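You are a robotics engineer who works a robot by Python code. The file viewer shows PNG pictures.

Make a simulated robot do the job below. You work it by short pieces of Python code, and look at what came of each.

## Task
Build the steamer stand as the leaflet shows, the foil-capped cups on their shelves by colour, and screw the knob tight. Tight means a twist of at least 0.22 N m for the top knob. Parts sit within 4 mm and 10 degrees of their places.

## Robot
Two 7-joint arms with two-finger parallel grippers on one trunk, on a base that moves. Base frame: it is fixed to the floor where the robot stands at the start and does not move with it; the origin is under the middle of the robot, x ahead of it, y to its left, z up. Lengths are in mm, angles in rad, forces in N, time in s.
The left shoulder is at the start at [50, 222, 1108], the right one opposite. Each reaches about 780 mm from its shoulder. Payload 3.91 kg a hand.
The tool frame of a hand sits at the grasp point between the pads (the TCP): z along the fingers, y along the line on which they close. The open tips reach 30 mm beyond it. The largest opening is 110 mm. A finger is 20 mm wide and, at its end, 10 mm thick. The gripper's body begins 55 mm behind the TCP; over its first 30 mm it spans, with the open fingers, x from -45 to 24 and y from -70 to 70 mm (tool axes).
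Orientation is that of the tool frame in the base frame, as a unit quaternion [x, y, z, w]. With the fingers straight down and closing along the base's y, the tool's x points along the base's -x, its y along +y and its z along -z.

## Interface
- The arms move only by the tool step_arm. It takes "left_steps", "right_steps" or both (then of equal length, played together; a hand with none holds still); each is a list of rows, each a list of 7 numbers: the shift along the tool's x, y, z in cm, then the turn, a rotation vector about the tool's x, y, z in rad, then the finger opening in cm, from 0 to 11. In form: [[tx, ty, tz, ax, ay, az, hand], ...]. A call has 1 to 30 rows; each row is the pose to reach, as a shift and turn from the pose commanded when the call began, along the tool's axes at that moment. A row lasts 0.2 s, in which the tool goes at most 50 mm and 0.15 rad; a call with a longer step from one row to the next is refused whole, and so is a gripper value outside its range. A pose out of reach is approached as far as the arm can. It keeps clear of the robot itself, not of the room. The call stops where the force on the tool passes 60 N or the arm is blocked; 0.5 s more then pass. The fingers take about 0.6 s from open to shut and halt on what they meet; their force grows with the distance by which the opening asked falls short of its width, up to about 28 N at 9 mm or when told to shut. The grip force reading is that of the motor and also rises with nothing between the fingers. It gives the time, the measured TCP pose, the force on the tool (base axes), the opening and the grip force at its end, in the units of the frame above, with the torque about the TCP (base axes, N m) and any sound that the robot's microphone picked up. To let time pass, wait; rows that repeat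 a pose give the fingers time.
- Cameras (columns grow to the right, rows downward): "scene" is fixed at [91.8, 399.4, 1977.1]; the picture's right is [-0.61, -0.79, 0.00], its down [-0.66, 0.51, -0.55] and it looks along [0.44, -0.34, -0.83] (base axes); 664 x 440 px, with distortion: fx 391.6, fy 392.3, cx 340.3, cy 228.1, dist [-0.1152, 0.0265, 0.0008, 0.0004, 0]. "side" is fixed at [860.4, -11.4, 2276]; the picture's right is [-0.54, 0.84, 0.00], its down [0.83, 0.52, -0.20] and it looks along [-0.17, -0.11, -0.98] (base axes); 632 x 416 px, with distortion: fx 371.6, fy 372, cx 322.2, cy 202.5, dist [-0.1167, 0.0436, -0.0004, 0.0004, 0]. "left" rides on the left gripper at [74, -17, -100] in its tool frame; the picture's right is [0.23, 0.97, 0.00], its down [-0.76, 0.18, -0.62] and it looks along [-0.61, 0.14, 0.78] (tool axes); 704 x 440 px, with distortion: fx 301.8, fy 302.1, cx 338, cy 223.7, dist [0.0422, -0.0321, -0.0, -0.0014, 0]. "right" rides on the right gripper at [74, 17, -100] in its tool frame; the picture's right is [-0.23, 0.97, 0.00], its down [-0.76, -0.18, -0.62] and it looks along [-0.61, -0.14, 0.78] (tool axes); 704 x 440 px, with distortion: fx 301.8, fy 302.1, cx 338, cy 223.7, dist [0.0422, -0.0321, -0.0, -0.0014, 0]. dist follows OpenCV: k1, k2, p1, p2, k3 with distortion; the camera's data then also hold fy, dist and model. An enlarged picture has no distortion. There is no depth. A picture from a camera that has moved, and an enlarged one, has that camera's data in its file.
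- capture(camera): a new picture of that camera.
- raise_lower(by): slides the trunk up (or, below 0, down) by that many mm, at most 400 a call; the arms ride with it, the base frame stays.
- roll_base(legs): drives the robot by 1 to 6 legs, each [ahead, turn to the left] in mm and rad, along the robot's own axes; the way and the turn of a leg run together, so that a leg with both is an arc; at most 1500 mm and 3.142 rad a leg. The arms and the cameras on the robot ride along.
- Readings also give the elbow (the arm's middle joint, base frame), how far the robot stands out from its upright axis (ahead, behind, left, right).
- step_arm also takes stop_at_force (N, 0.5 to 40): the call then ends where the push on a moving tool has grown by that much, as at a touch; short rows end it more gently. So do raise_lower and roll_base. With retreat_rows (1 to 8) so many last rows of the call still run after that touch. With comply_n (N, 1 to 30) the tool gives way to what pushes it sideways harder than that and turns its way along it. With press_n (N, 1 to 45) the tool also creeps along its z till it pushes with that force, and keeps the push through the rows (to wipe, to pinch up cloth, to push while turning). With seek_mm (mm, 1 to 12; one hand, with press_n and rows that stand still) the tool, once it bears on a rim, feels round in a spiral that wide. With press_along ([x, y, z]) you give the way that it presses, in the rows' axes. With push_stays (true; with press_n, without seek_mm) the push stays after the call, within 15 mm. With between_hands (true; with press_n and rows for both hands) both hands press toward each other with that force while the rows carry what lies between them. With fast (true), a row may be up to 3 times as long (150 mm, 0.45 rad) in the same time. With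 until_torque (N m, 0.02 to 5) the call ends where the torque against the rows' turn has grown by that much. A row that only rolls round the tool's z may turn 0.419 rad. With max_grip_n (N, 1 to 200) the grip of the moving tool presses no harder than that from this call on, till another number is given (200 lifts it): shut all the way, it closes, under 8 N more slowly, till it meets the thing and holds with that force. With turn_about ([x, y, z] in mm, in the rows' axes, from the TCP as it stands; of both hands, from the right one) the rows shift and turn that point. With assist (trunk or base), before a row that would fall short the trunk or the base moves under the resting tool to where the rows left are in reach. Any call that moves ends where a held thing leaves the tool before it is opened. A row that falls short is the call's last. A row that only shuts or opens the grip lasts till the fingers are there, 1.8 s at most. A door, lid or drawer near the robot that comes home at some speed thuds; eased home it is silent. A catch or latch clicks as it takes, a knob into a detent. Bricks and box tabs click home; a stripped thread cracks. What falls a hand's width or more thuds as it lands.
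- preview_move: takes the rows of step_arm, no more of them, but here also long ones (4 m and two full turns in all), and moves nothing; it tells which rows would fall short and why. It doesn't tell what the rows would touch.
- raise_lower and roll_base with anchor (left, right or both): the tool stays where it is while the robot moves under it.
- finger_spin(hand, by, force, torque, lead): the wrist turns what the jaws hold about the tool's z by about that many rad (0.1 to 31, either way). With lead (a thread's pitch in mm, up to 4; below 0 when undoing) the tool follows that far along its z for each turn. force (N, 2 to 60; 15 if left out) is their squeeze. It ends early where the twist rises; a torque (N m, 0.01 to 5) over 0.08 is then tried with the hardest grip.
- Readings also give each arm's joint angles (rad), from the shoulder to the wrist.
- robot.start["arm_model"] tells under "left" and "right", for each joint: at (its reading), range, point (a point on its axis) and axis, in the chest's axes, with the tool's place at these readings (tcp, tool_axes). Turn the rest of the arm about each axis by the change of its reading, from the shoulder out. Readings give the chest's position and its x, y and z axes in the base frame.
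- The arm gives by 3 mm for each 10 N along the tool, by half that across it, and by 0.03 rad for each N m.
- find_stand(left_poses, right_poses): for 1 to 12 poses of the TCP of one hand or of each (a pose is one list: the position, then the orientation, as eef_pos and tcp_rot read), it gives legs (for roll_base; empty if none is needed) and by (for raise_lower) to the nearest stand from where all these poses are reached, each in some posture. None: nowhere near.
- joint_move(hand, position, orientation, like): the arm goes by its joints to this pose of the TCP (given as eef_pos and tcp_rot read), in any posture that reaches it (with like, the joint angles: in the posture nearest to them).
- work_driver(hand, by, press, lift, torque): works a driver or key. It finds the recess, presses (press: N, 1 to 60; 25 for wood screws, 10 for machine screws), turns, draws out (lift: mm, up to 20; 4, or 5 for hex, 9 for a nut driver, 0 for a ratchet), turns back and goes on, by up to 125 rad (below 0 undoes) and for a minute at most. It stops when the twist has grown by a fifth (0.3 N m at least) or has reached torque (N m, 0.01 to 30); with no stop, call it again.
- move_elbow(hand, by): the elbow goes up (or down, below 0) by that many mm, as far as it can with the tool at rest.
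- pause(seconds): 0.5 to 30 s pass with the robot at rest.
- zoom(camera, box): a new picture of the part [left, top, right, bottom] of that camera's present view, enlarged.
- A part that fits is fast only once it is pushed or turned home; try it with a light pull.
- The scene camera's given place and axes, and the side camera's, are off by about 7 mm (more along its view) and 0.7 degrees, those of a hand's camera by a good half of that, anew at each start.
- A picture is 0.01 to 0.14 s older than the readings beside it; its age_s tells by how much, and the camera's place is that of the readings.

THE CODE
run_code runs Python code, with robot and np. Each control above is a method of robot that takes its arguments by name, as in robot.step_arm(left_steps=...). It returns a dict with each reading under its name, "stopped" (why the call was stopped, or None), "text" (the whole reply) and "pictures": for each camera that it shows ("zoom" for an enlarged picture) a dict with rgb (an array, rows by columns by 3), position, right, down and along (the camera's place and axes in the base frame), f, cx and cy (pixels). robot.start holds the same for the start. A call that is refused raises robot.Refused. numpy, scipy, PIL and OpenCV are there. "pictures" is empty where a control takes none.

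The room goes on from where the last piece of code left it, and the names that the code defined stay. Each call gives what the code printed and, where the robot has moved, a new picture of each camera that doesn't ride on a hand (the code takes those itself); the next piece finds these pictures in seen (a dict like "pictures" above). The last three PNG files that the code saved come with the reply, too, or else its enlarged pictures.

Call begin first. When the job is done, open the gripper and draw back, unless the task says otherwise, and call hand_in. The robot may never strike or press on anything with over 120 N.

Request:
begin()

```text
The code runs in /workdir/runs/start0.
time_s: 0.0
left_eef_pos: [320.1, 245.6, 1024.9]
left_tcp_rot: [0.0, 1.0, -0.002, -0.001]
left_contact_force: [-0.6, 0.0, -0.4]
left_wrist_torque: [0.01, 0.0, 0.01]
left_finger_gap: 109.8
left_grasp_force: 0.0
left_joint angles: [-0.353, 2.217, 0.579, 2.236, -1.002, 1.314, -2.251]
left_elbow: [128.7, 452.7, 1277.0]
right_eef_pos: [446.9, -72.1, 1012.7]
right_tcp_rot: [0.0, 1.0, 0.0, 0.0]
right_contact_force: [-0.5, 0.1, 0.0]
right_wrist_torque: [0.0, 0.03, -0.02]
right_finger_gap: 110.1
right_grasp_force: 0.0
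right_joint angles: [1.634, 0.417, -1.342, 1.607, -1.503, 1.822, -1.936]
right_elbow: [329.5, -321.5, 1130.8]
trunk travel left (down, up): [-350.0, 132.0]
robot x, y, heading: [0.4, 2.5, -0.006]
stands out: [492.0, 293.0, 526.0, 390.0]
chest position: [-1.1, -0.9, 1107.9]
chest axes: [[1.0, 0.0, 0.0], [0.0, 1.0, 0.0], [0.0, 0.0, 1.0]]
at 0 s; pictures: scene, side
```

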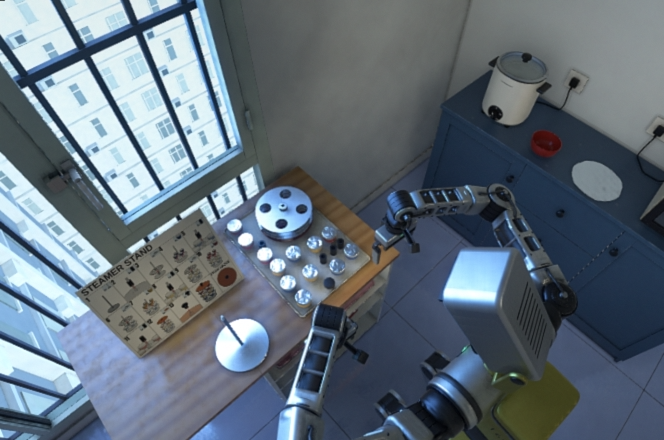

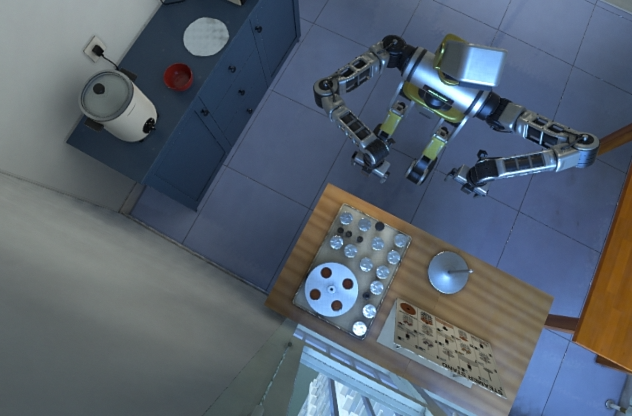

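```python
from PIL import Image
import cv2
def sv(p,name):
    Image.fromarray(p['rgb']).save(name)
r=robot.zoom(camera='scene',box=[70,200,250,365]); print(r['text'][:600]); print(r['pictures']['zoom']['rgb'].shape, r['pictures']['zoom'].keys())
sv(r['pictures']['zoom'],'a.png')
r=robot.zoom(camera='scene',box=[210,170,390,330]); sv(r['pictures']['zoom'],'b.png')
r=robot.zoom(camera='side',box=[280,190,430,345]); sv(r['pictures']['zoom'],'c.png')
print(robot.start.keys()); print(robot.start['arm_model'])
```

```text
2.50 times; it has an f, cx and cy of its own
(441, 664, 3) dict_keys(['position', 'right', 'down', 'along', 'f', 'cx', 'cy', 'age_s', 'rgb'])
dict_keys(['stopped', 'text', 'time_s', 'left_eef_pos', 'left_tcp_rot', 'left_contact_force', 'left_wrist_torque', 'left_finger_gap', 'left_grasp_force', 'left_joint angles', 'left_elbow', 'right_eef_pos', 'right_tcp_rot', 'right_contact_force', 'right_wrist_torque', 'right_finger_gap', 'right_grasp_force', 'right_joint angles', 'right_elbow', 'trunk travel left (down, up)', 'robot x, y, heading', 'stands out', 'chest position', 'chest axes', 'pictures', 'arm_model'])
{'left': {'at': [-0.35203, 2.21622, 0.57945, 2.23577, -1.00269, 1.31423, -2.252], 'range': [[-1.15192, 2.96706], [-0.40143, 2.56563], [-2.56563, 2.56563], [0.03491, 2.51327], [-2.86234, 2.86234], [-2.00713, 2.00713], [-3.00197, 3.00197]], 'point': [[50.0, 157.8, 0.0], [50.0, 222.2, 0.0], [68.5, 293.6, 50.4], [130.5, 453.4, 170.5], [201.4, 392.6, 157.6], [320.6, 245.3, 108.2], [320.6, 245.2, 53.2]], 'axis': [[0.0, -1.0, 0.0], [0.9387, 0.0, -0.3448], [-0.2074, -0.7989, -0.5646], [0.2835, 0.5033, -0.8163], [-0.6088, 0.7521, 0.2523], [0.7771, 0.6294, -0.0012], [-0.0001, 0.002, 1.0]], 'slides': [False, False, False, False, False, False, False], 'tcp': [320.6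, 244.9, -81.8], 'tool_axes': [[-1.0, 0.0004, -0.0001], [0.0004, 1.0, -0.002], [0.0001, -0.002, -1.0]]}, 'right': {'at': [1.63328, 0.41644, -1.34198, 1.60762, -1.50238, 1.82212, -1.93522], 'range': [[-1.15192, 2.96706], [-0.40143, 2.56563], [-2.56563, 2.56563], [0.03491, 2.51327], [-2.86234, 2.86234], [-2.00713, 2.00713], [-3.00197, 3.00197]], 'point': [[50.0, -157.8, 0.0], [50.0, -222.2, 0.0], [131.5, -258.4, 5.1], [329.2, -324.8, 22.0], [379.6, -248.9, 46.2], [447.2, -71.6, 95.0], [447.2, -71.6, 40.0]], 'axis': [[0.0, -1.0, 0.0], [0.0624, 0.0, -0.9981], [0.9127, -0.4045, 0.0571], [-0.1524, -0.2074, 0.9663], [0.3453, 0.9049, 0.2487], [-0.9343, 0.3565, 0.0], [0.0, 0.0, -1.0]], 'slides': [False, False, False, False, False, False, False], 'tcp': [447.2, -71.6, -95.0], 'tool_axes': [[-1.0, 0.0001, 0.0], [0.0001, 1.0, 0.0], [0.0, 0.0, -1.0]]}}
at 0 s; pictures: a.png, b.png, c.png
```

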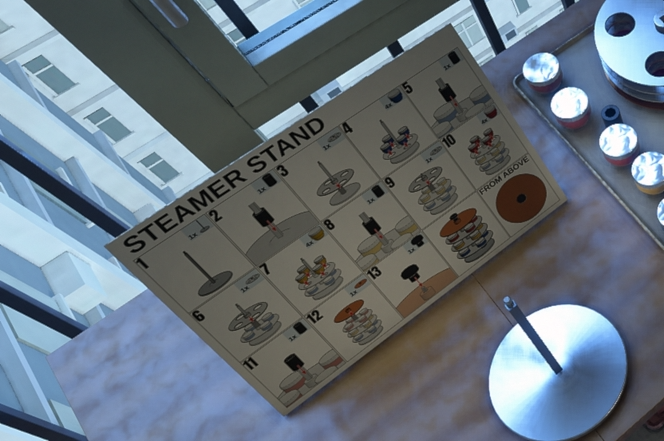

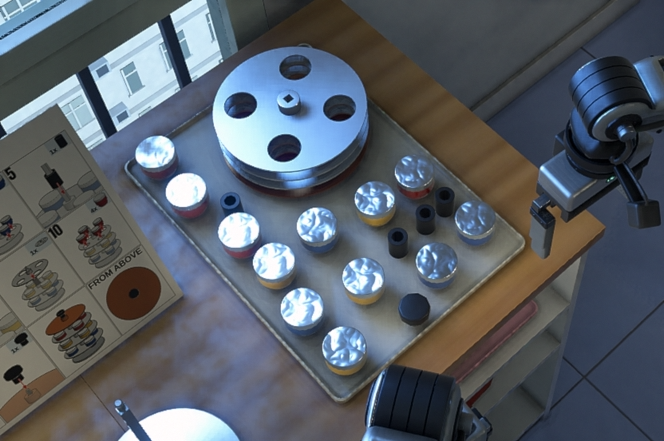

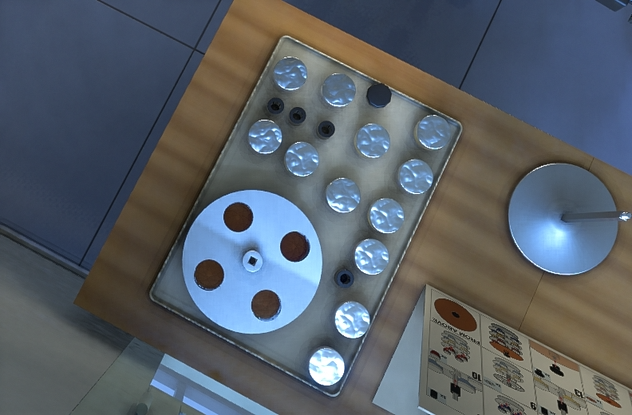

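```python
r=robot.zoom(camera='scene',box=[75,235,175,320]); sv(r['pictures']['zoom'],'a.png')
for c,n in (('left','b.png'),('right','c.png')):
    r=robot.capture(camera=c); p=r['pictures'][c]; sv(p,n); print({k:v for k,v in p.items() if k!='rgb'})
print({k:v for k,v in robot.start['pictures']['scene'].items() if k!='rgb'})
```

```text
{'position': array([ 247.5,  227.6, 1127. ]), 'right': array([-0.226 ,  0.9741, -0.0017]), 'down': array([0.7622, 0.178 , 0.6223]), 'along': array([ 0.6065,  0.1393, -0.7828]), 'f': 301.8, 'cx': 338.0, 'cy': 223.7, 'fy': 302.1, 'dist': array([ 0.0422, -0.0321, -0.    , -0.0014,  0.    ]), 'model': 'radial', 'age_s': 0.014}
{'position': array([ 374. ,  -54.4, 1114.3]), 'right': array([ 2.271e-01,  9.739e-01, -6.000e-04]), 'down': array([ 0.7627, -0.1774,  0.622 ]), 'along': array([ 0.6056, -0.1417, -0.7831]), 'f': 301.8, 'cx': 338.0, 'cy': 223.7, 'fy': 302.1, 'dist': array([ 0.0422, -0.0321, -0.    , -0.0014,  0.    ]), 'model': 'radial', 'age_s': 0.044}
{'position': array([  91.8,  399.4, 1977.1]), 'right': array([-0.6141, -0.7892,  0.    ]), 'down': array([-0.6566,  0.5109, -0.5549]), 'along': array([ 0.4379, -0.3407, -0.8319]), 'f': 391.6, 'cx': 340.3, 'cy': 228.1, 'fy': 392.3, 'dist': array([-0.1152,  0.0265,  0.0008,  0.0004,  0.    ]), 'model': 'radial', 'age_s': 0.02}
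at 0 s; pictures: a.png, b.png, c.png
```

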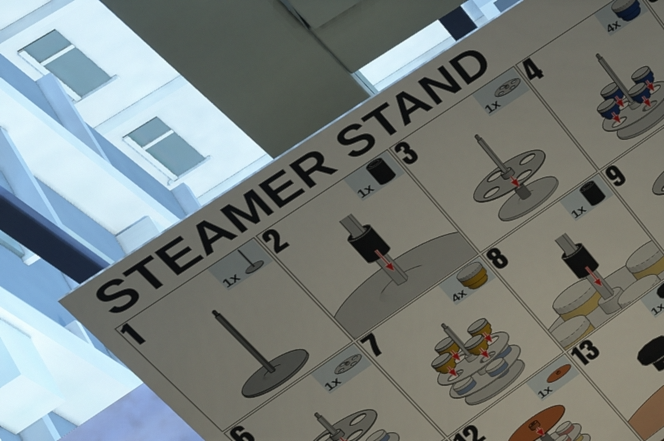

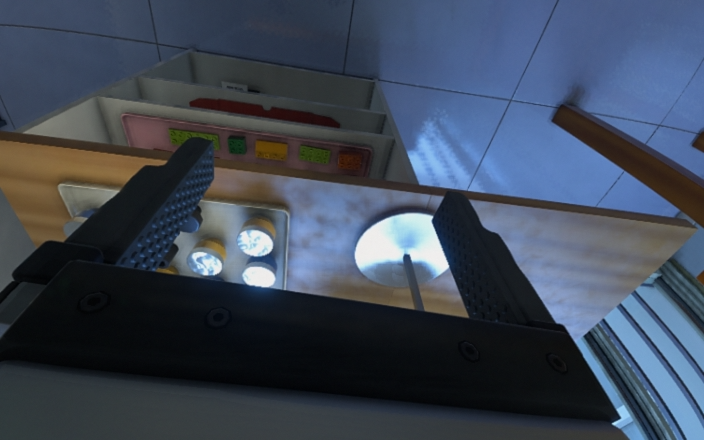

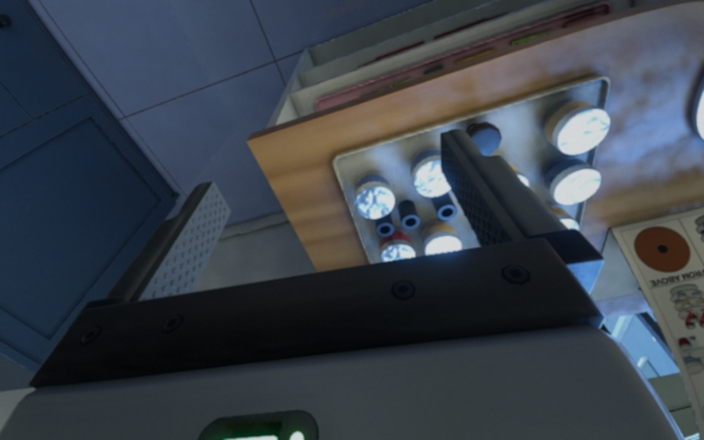

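```python
from scipy.spatial.transform import Rotation as Rot
def camK(p):
    return np.array([[p['f'],0,p['cx']],[0,p.get('fy',p['f']),p['cy']],[0,0,1.]]), np.array(p.get('dist',np.zeros(5)),float)
def camR(p):
    M=np.array([p['right'],p['down'],p['along']],float)
    u,s,vt=np.linalg.svd(M); return u@vt
def ray(p,uv):
    K,d=camK(p)
    n=cv2.undistortPointsIter(np.array([[uv]],float),K,d,None,None,(3,50,1e-9))[0,0]
    v=camR(p).T@np.array([n[0],n[1],1.]); return np.array(p['position'],float), v/np.linalg.norm(v)
def onz(p,uv,z):
    o,v=ray(p,uv); return o+v*(z-o[2])/v[2]
def proj(p,X):
    K,d=camK(p); X=np.atleast_2d(np.array(X,float))
    Xc=(X-np.array(p['position']))@camR(p).T
    uv,_=cv2.projectPoints(Xc,np.zeros(3),np.zeros(3),K,d); return uv[:,0]
def tri(obs):
    A=np.zeros((3,3));b=np.zeros(3);rs=[]
    for p,uv in obs:
        o,v=ray(p,uv);M=np.eye(3)-np.outer(v,v);A+=M;b+=M@o;rs.append((o,M))
    X=np.linalg.solve(A,b); return X,[round(float(np.linalg.norm(M@(X-o))),1) for o,M in rs]
def zm(cam,box,name=None,gain=1.0):
    p=robot.zoom(camera=cam,box=[int(x) for x in box])['pictures']['zoom']
    if name:
        Image.fromarray(np.clip(p['rgb'].astype(float)*gain,0,255).astype('uint8')).save(name)
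    return p
def cap(cam,name=None):
    p=robot.capture(camera=cam)['pictures'][cam]
    if name: sv(p,name)
    return p
def rotsave(p,ang,name,gain=1.6,s=1.5):
    im=Image.fromarray(np.clip(p['rgb'].astype(float)*gain,0,255).astype('uint8'))
    im=im.resize((int(im.width*s),int(im.height*s)),Image.BICUBIC).rotate(ang,Image.BICUBIC,expand=True); im.save(name)
rotsave(zm('scene',[140,210,250,283]),-33,'a.png')
rotsave(zm('scene',[140,250,250,323]),-33,'b.png')
rotsave(zm('scene',[90,285,200,358]),-33,'c.png')
```

```text
at 0 s; pictures: a.png, b.png, c.png
```

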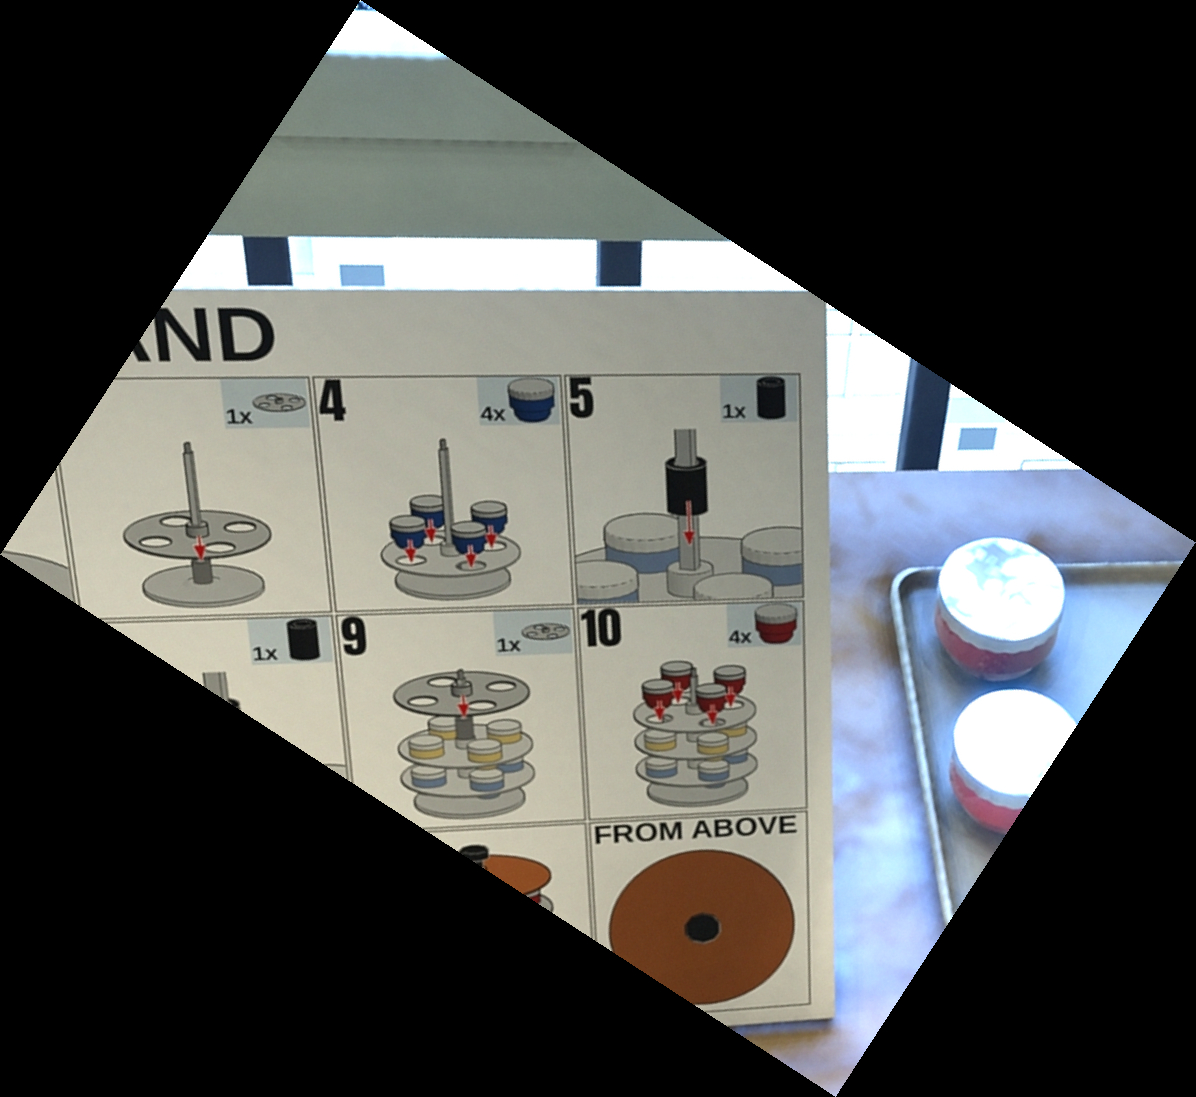

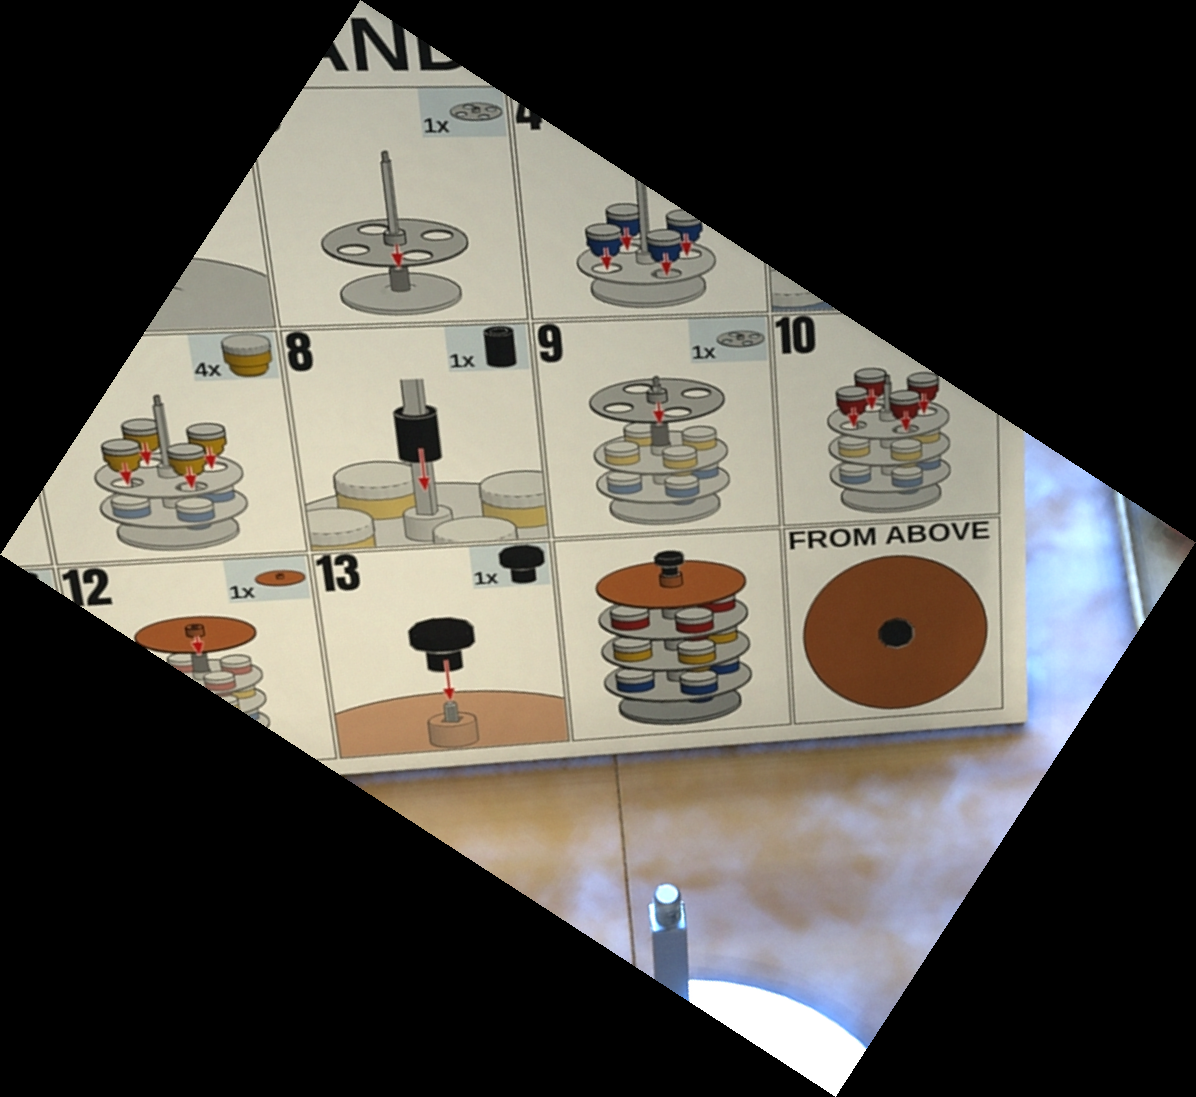

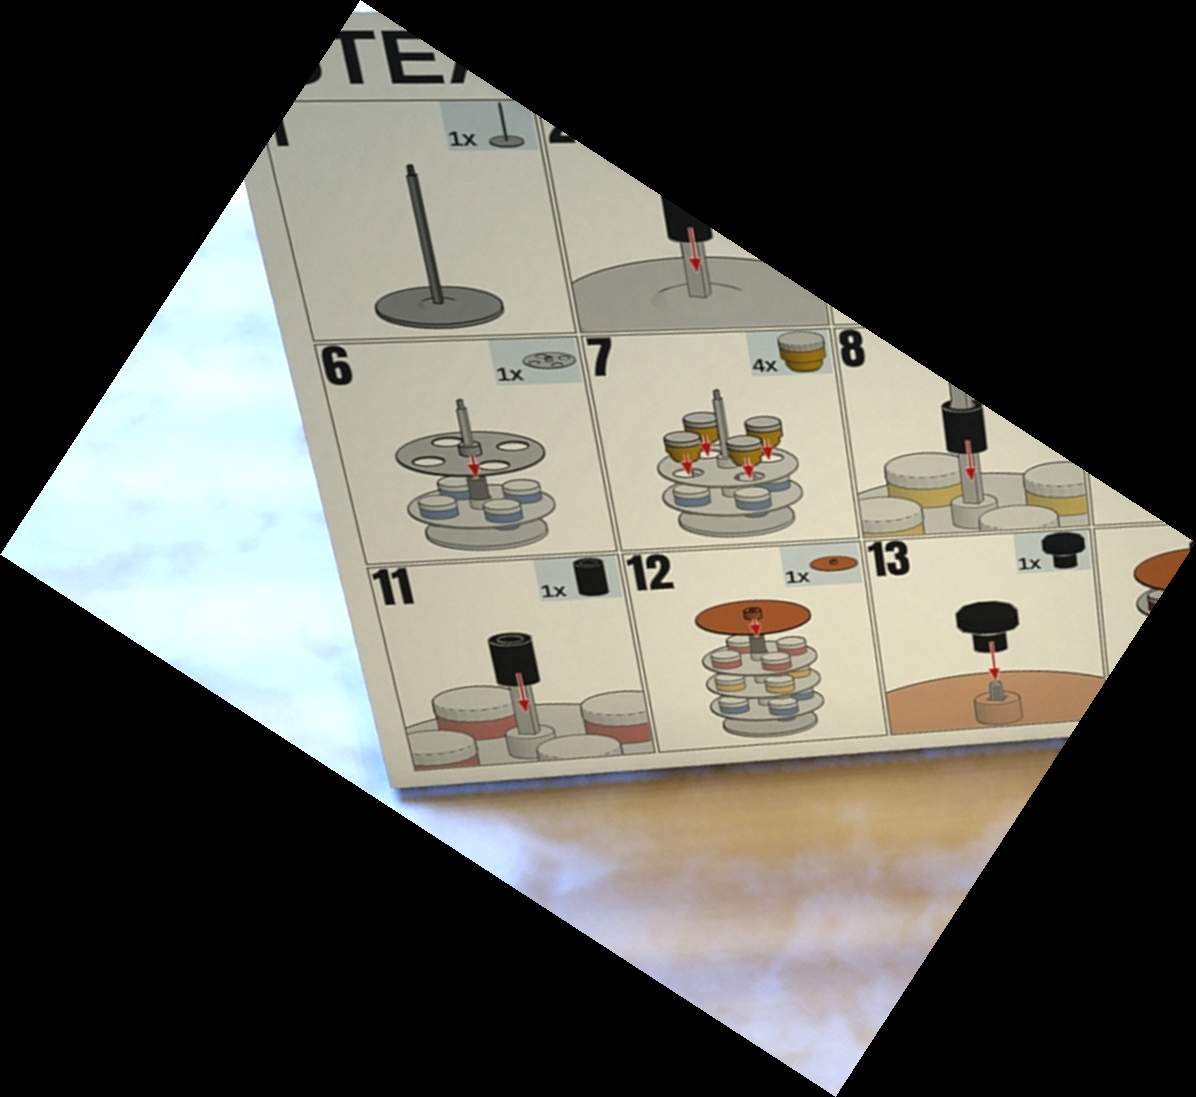

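```python
def big(p,name,s=2,gain=1.0):
    im=Image.fromarray(np.clip(p['rgb'].astype(float)*gain,0,255).astype('uint8'))
    im.resize((int(im.width*s),int(im.height*s)),Image.BICUBIC).save(name)
Z={}
Z['sd1']=zm('side',[290,255,395,325]); big(Z['sd1'],'a.png')
Z['sd2']=zm('side',[315,200,420,270]); big(Z['sd2'],'b.png',gain=1.3)
Z['sd3']=zm('side',[400,238,505,308]); big(Z['sd3'],'c.png')
```

```text
at 0 s; pictures: a.png, b.png, c.png
```

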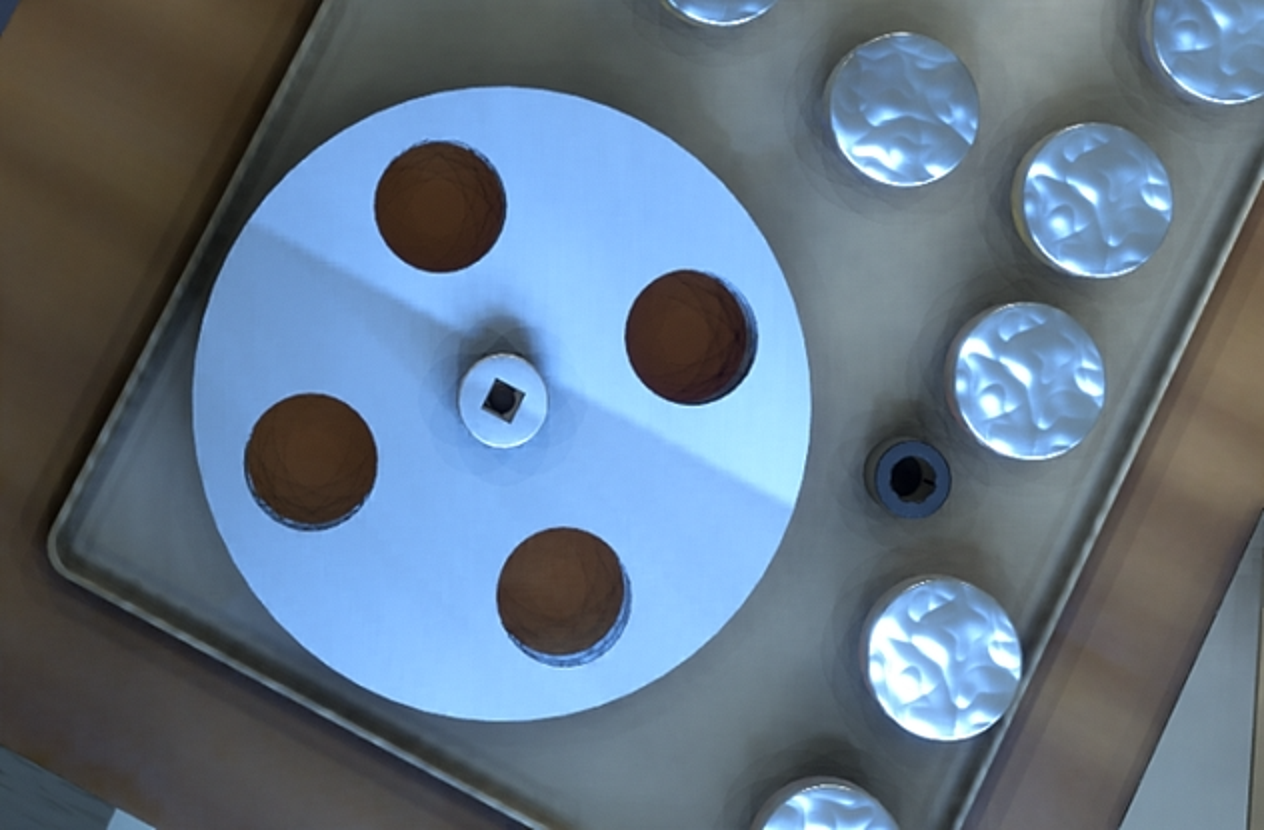

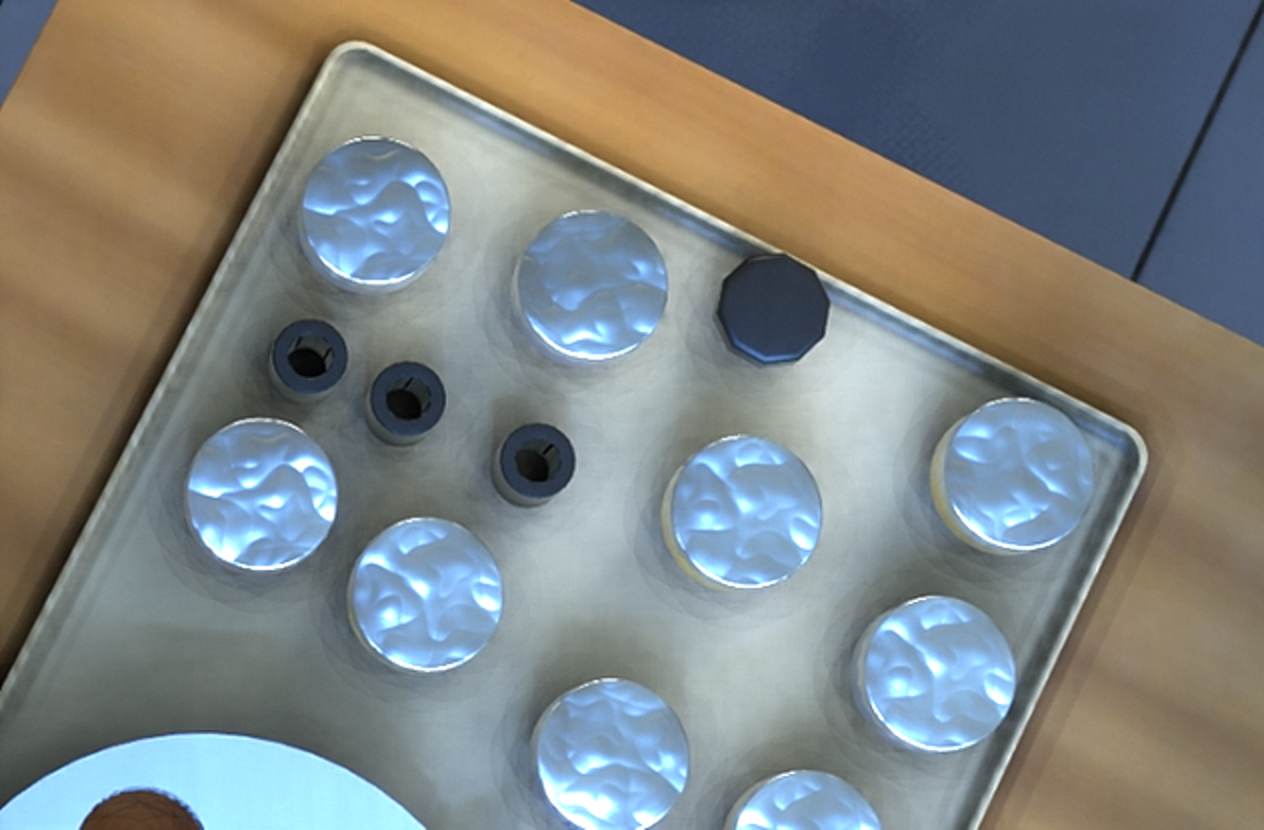

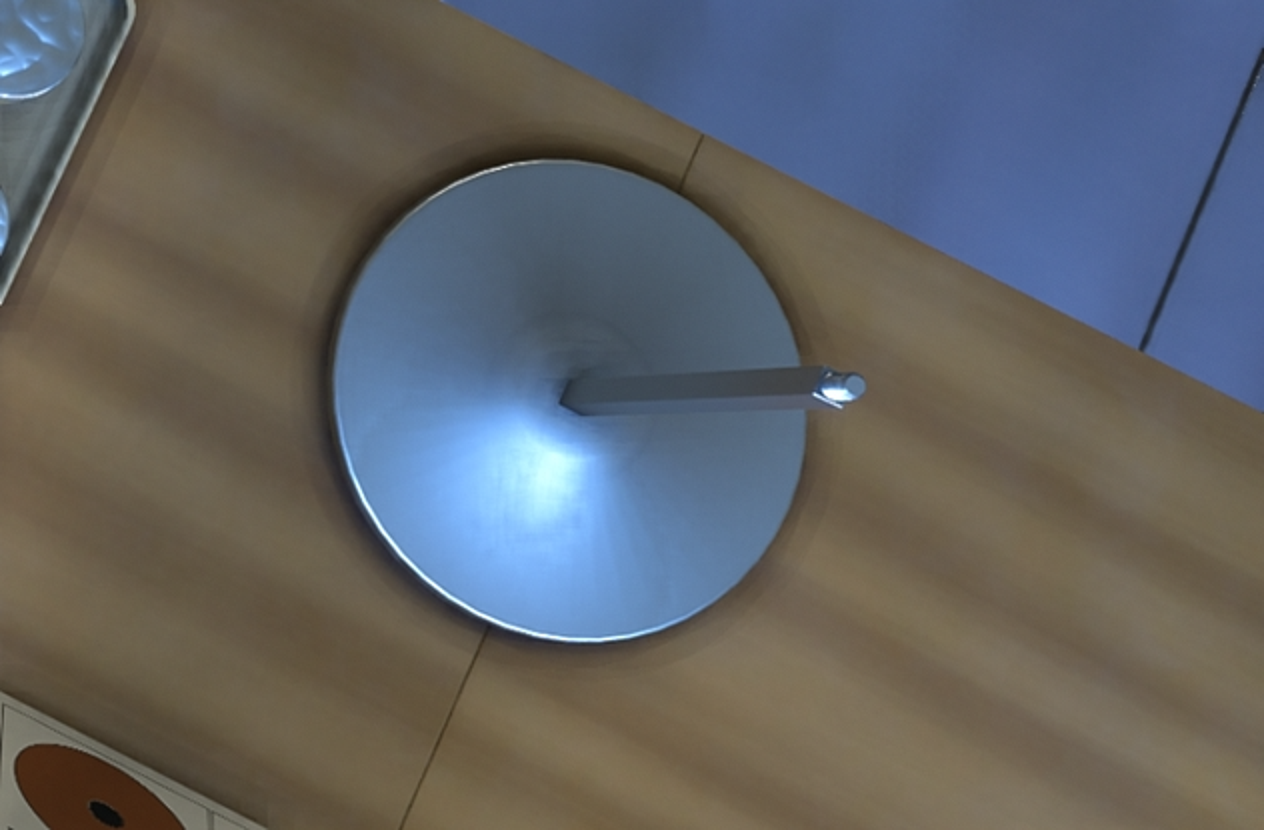

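```python
Z['sc1']=zm('scene',[225,178,335,251]); big(Z['sc1'],'a.png')
Z['sc2']=zm('scene',[260,230,370,303]); big(Z['sc2'],'b.png',gain=1.3)
Z['sc3']=zm('scene',[190,303,300,376]); big(Z['sc3'],'c.png')
```

```text
at 0 s; pictures: a.png, b.png, c.png
```

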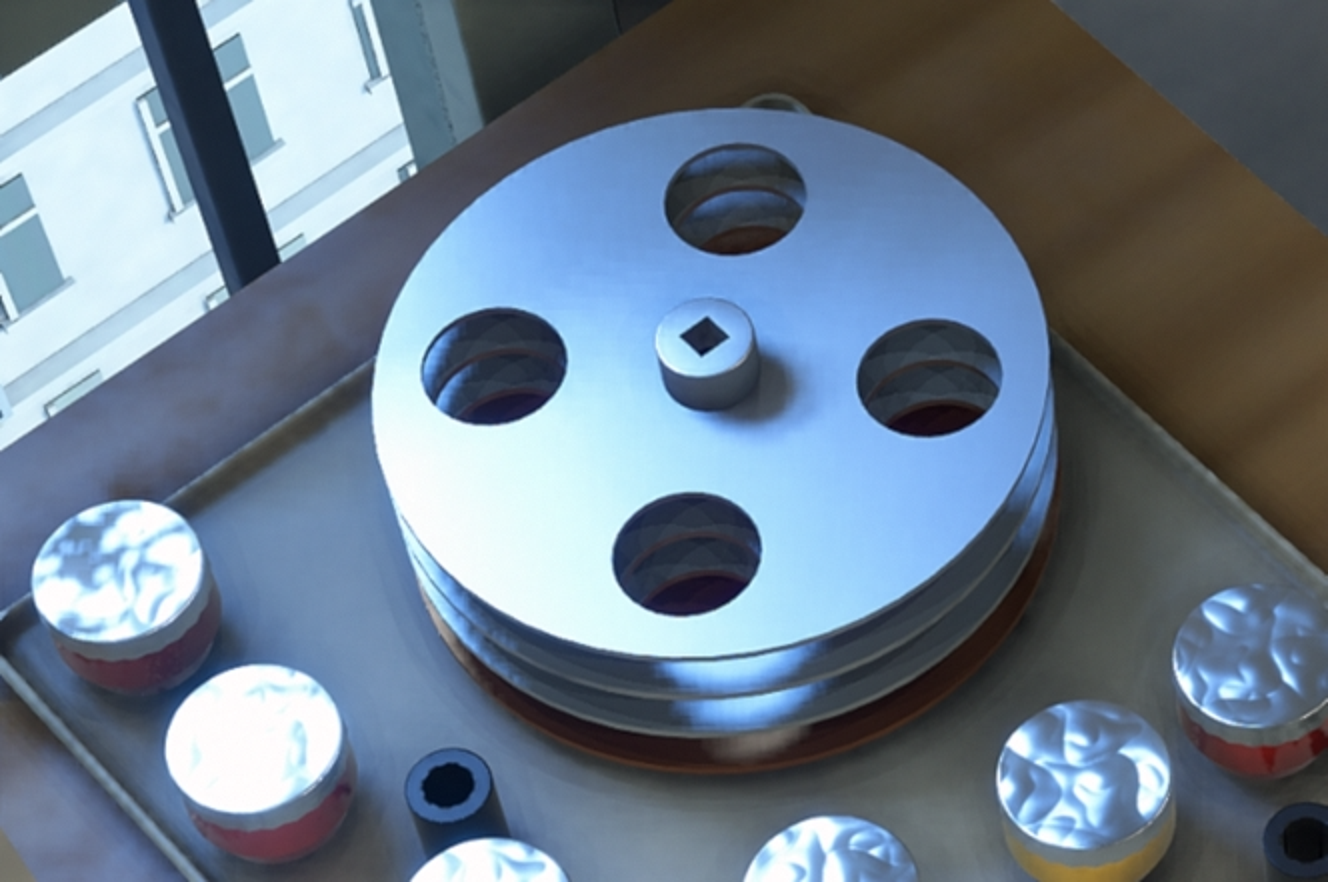

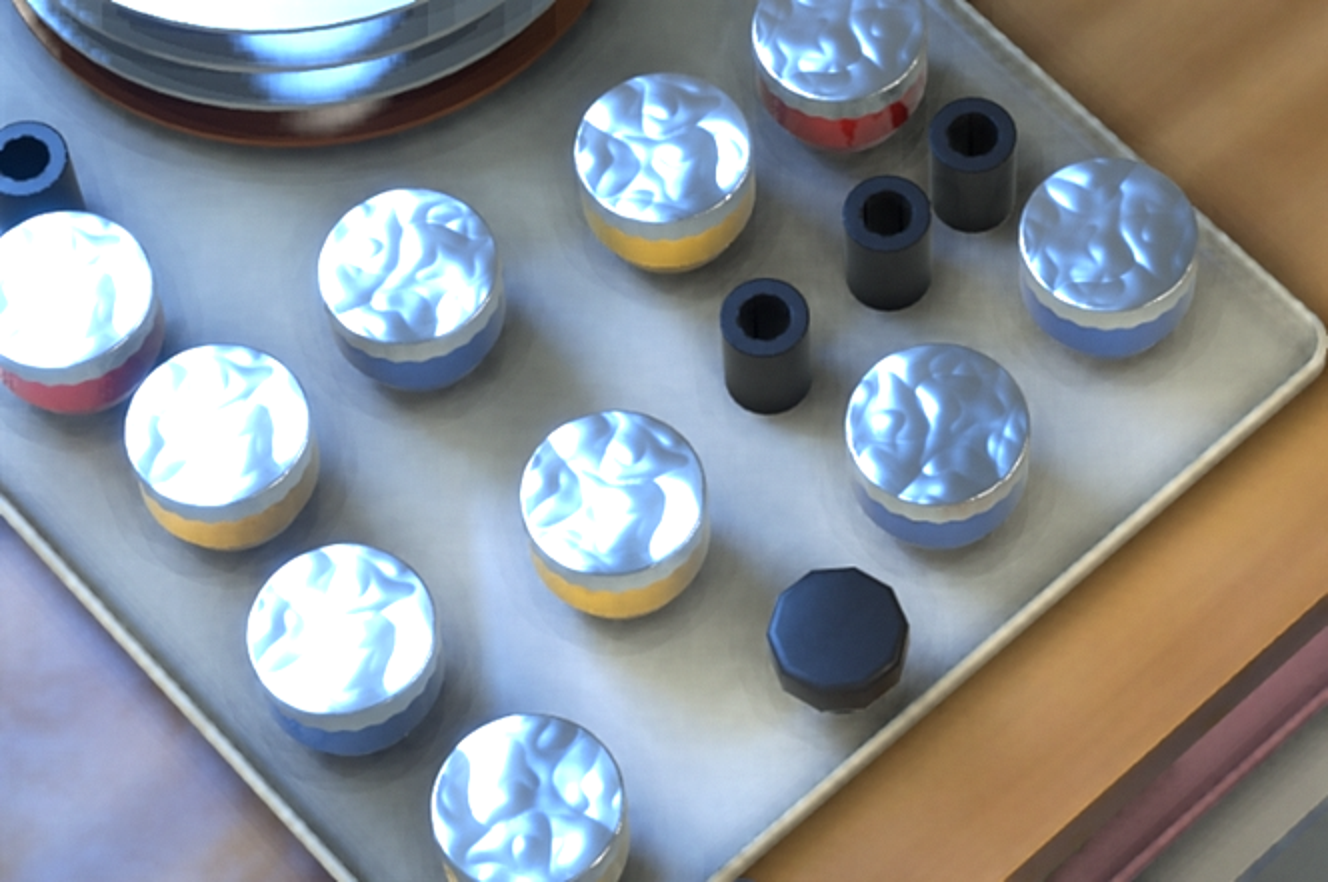

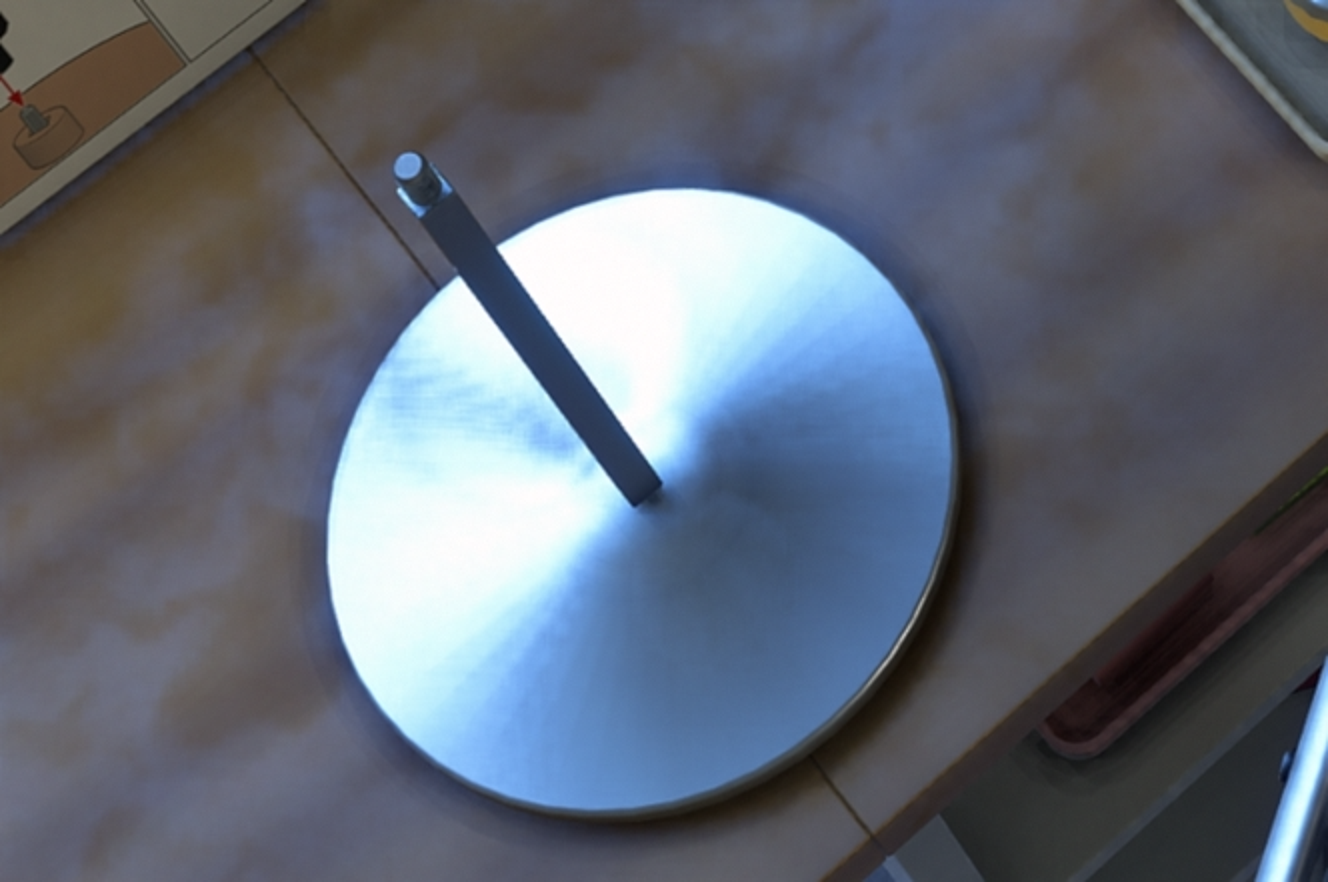

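```python
def U(u,v,s=2): return ((u+.5)/s-.5,(v+.5)/s-.5)
np.set_printoptions(precision=1,suppress=True,linewidth=160)
F={
'hub':[('sd1',503,401),('sc1',705,336)],
'h1':[('sd1',440,206),('sc1',929,377)],
'h2':[('sd1',692,337),('sc1',687,553)],
'h3':[('sd1',564,597),('sc1',495,365)],
'h4':[('sd1',311,462),('sc1',735,199)],
'sp4':[('sd1',912,478),('sc1',448,785)],
'sp1':[('sd2',310,356),('sc2',973,134)],
'sp2':[('sd2',408,398),('sc2',886,212)],
'sp3':[('sd2',537,460),('sc2',765,316)],
'knob':[('sd2',775,307),('sc2',838,626)],
'B1':[('sd2',377,211),('sc2',1108,234)],
'B2':[('sd2',593,284),('sc2',937,424)],
'B3':[('sd1',905,108),('sc2',408,266)],
'B4':[('sd2',940,673),('sc2',342,629)],
'Y1':[('sd2',428,594),('sc2',663,147)],
'Y2':[('sd2',747,511),('sc2',613,492)],
'Y3':[('sd2',1019,473),('sc2',527,796)],
'Y4':[('sd1',1097,199),('sc2',218,425)],
'R1':[('sd2',262,494),('sc1',1256,655)],
'R2':[('sd1',1030,380),('sc2',64,290)],
'R3':[('sd1',945,660),('sc1',254,738)],
'stud':[('sd3',852,386),('sc3',409,166)],
'foot':[('sd3',570,400),('sc3',640,497)],
}
P0={}
for k,o in F.items():
    X,e=tri([(Z[a],U(u,v)) for a,u,v in o]); P0[k]=X; print(k,X,e)
print('R4',onz(Z['sc1'],U(118,571),P0['R3'][2]))
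```

```text
hub [873.8  42.  868.2] [5.8, 5.8]
h1 [832.4  -8.  850.6] [5.5, 5.5]
h2 [823.9  83.8 849.1] [5.8, 5.8]
h3 [915.4  92.  850.9] [6.2, 6.2]
h4 [923.4   0.6 852.6] [6.0, 6.0]
sp4 [822.9 172.6 809.7] [6.6, 6.6]
sp1 [660.2 -49.3 810.6] [4.6, 4.6]
sp2 [654.7 -13.5 810.2] [4.9, 4.9]
sp3 [649.1  34.2 808.8] [4.9, 4.9]
knob [560.3  75.5 804.4] [4.6, 4.6]
B1 [606.7 -56.4 817.1] [4.2, 4.2]
B2 [588.7  18.9 815. ] [4.7, 4.7]
B3 [720.7 106.8 816.7] [5.7, 5.7]
B4 [638.7 184.7 813.4] [5.5, 5.5]
Y1 [708.1  26.7 817.8] [5.2, 5.2]
Y2 [626.9 102.5 814.8] [5.2, 5.2]
Y3 [567.  173.3 814.4] [5.2, 5.2]
Y4 [711.8 177.  814.4] [5.9, 5.9]
R1 [709.7 -37.4 818.7] [5.5, 5.5]
R2 [774.8 188.1 815.6] [6.0, 6.0]
R3 [866.8 210.5 817.3] [6.6, 6.6]
stud [ 567.   413.1 1014.3] [6.0, 6.0]
foot [567.3 413.1 767.8] [6.3, 6.3]
R4 [946.8 218.5 817.3]
at 0 s; pictures: none, as the robot has not moved
```

```python
import time
big(zm('scene',[345,185,455,275]),'a.png',gain=1.5)
big(zm('side',[330,120,510,215]),'b.png',gain=1.3)
big(zm('scene',[260,270,480,440]),'c.png',gain=1.6)
S=robot.start['pictures']
for n,uv in dict(c1=(329,184),c2=(552,299),c3=(266,306)).items(): print(n,onz(S['side'],uv,762))
for n,uv in dict(w1=(415,181),w2=(384,140)).items(): print(n,onz(S['side'],uv,80))
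for n,uv in dict(l1=(398,298),l2=(491,341)).items(): print(n,onz(S['side'],uv,762))
print('leaf top',tri([(S['side'],(393,342)),(S['scene'],(199,208))]),tri([(S['side'],(505,398)),(S['scene'],(76,292))]))
```

```text
c1 [ 510.8 -199.1  762. ]
c2 [429.1 838.9 762. ]
c3 [1067.9 -144.7  762. ]
w1 [ 53.  153.3  80. ]
w2 [ -74.7 -143.3   80. ]
l1 [760.1 283.7 762. ]
l2 [709.6 692.2 762. ]
leaf top (array([ 910.8,  298.9, 1027.9]), [9.4, 9.4]) (array([ 872.2,  710.1, 1022.5]), [9.1, 9.1])
at 0 s; pictures: a.png, b.png, c.png
```

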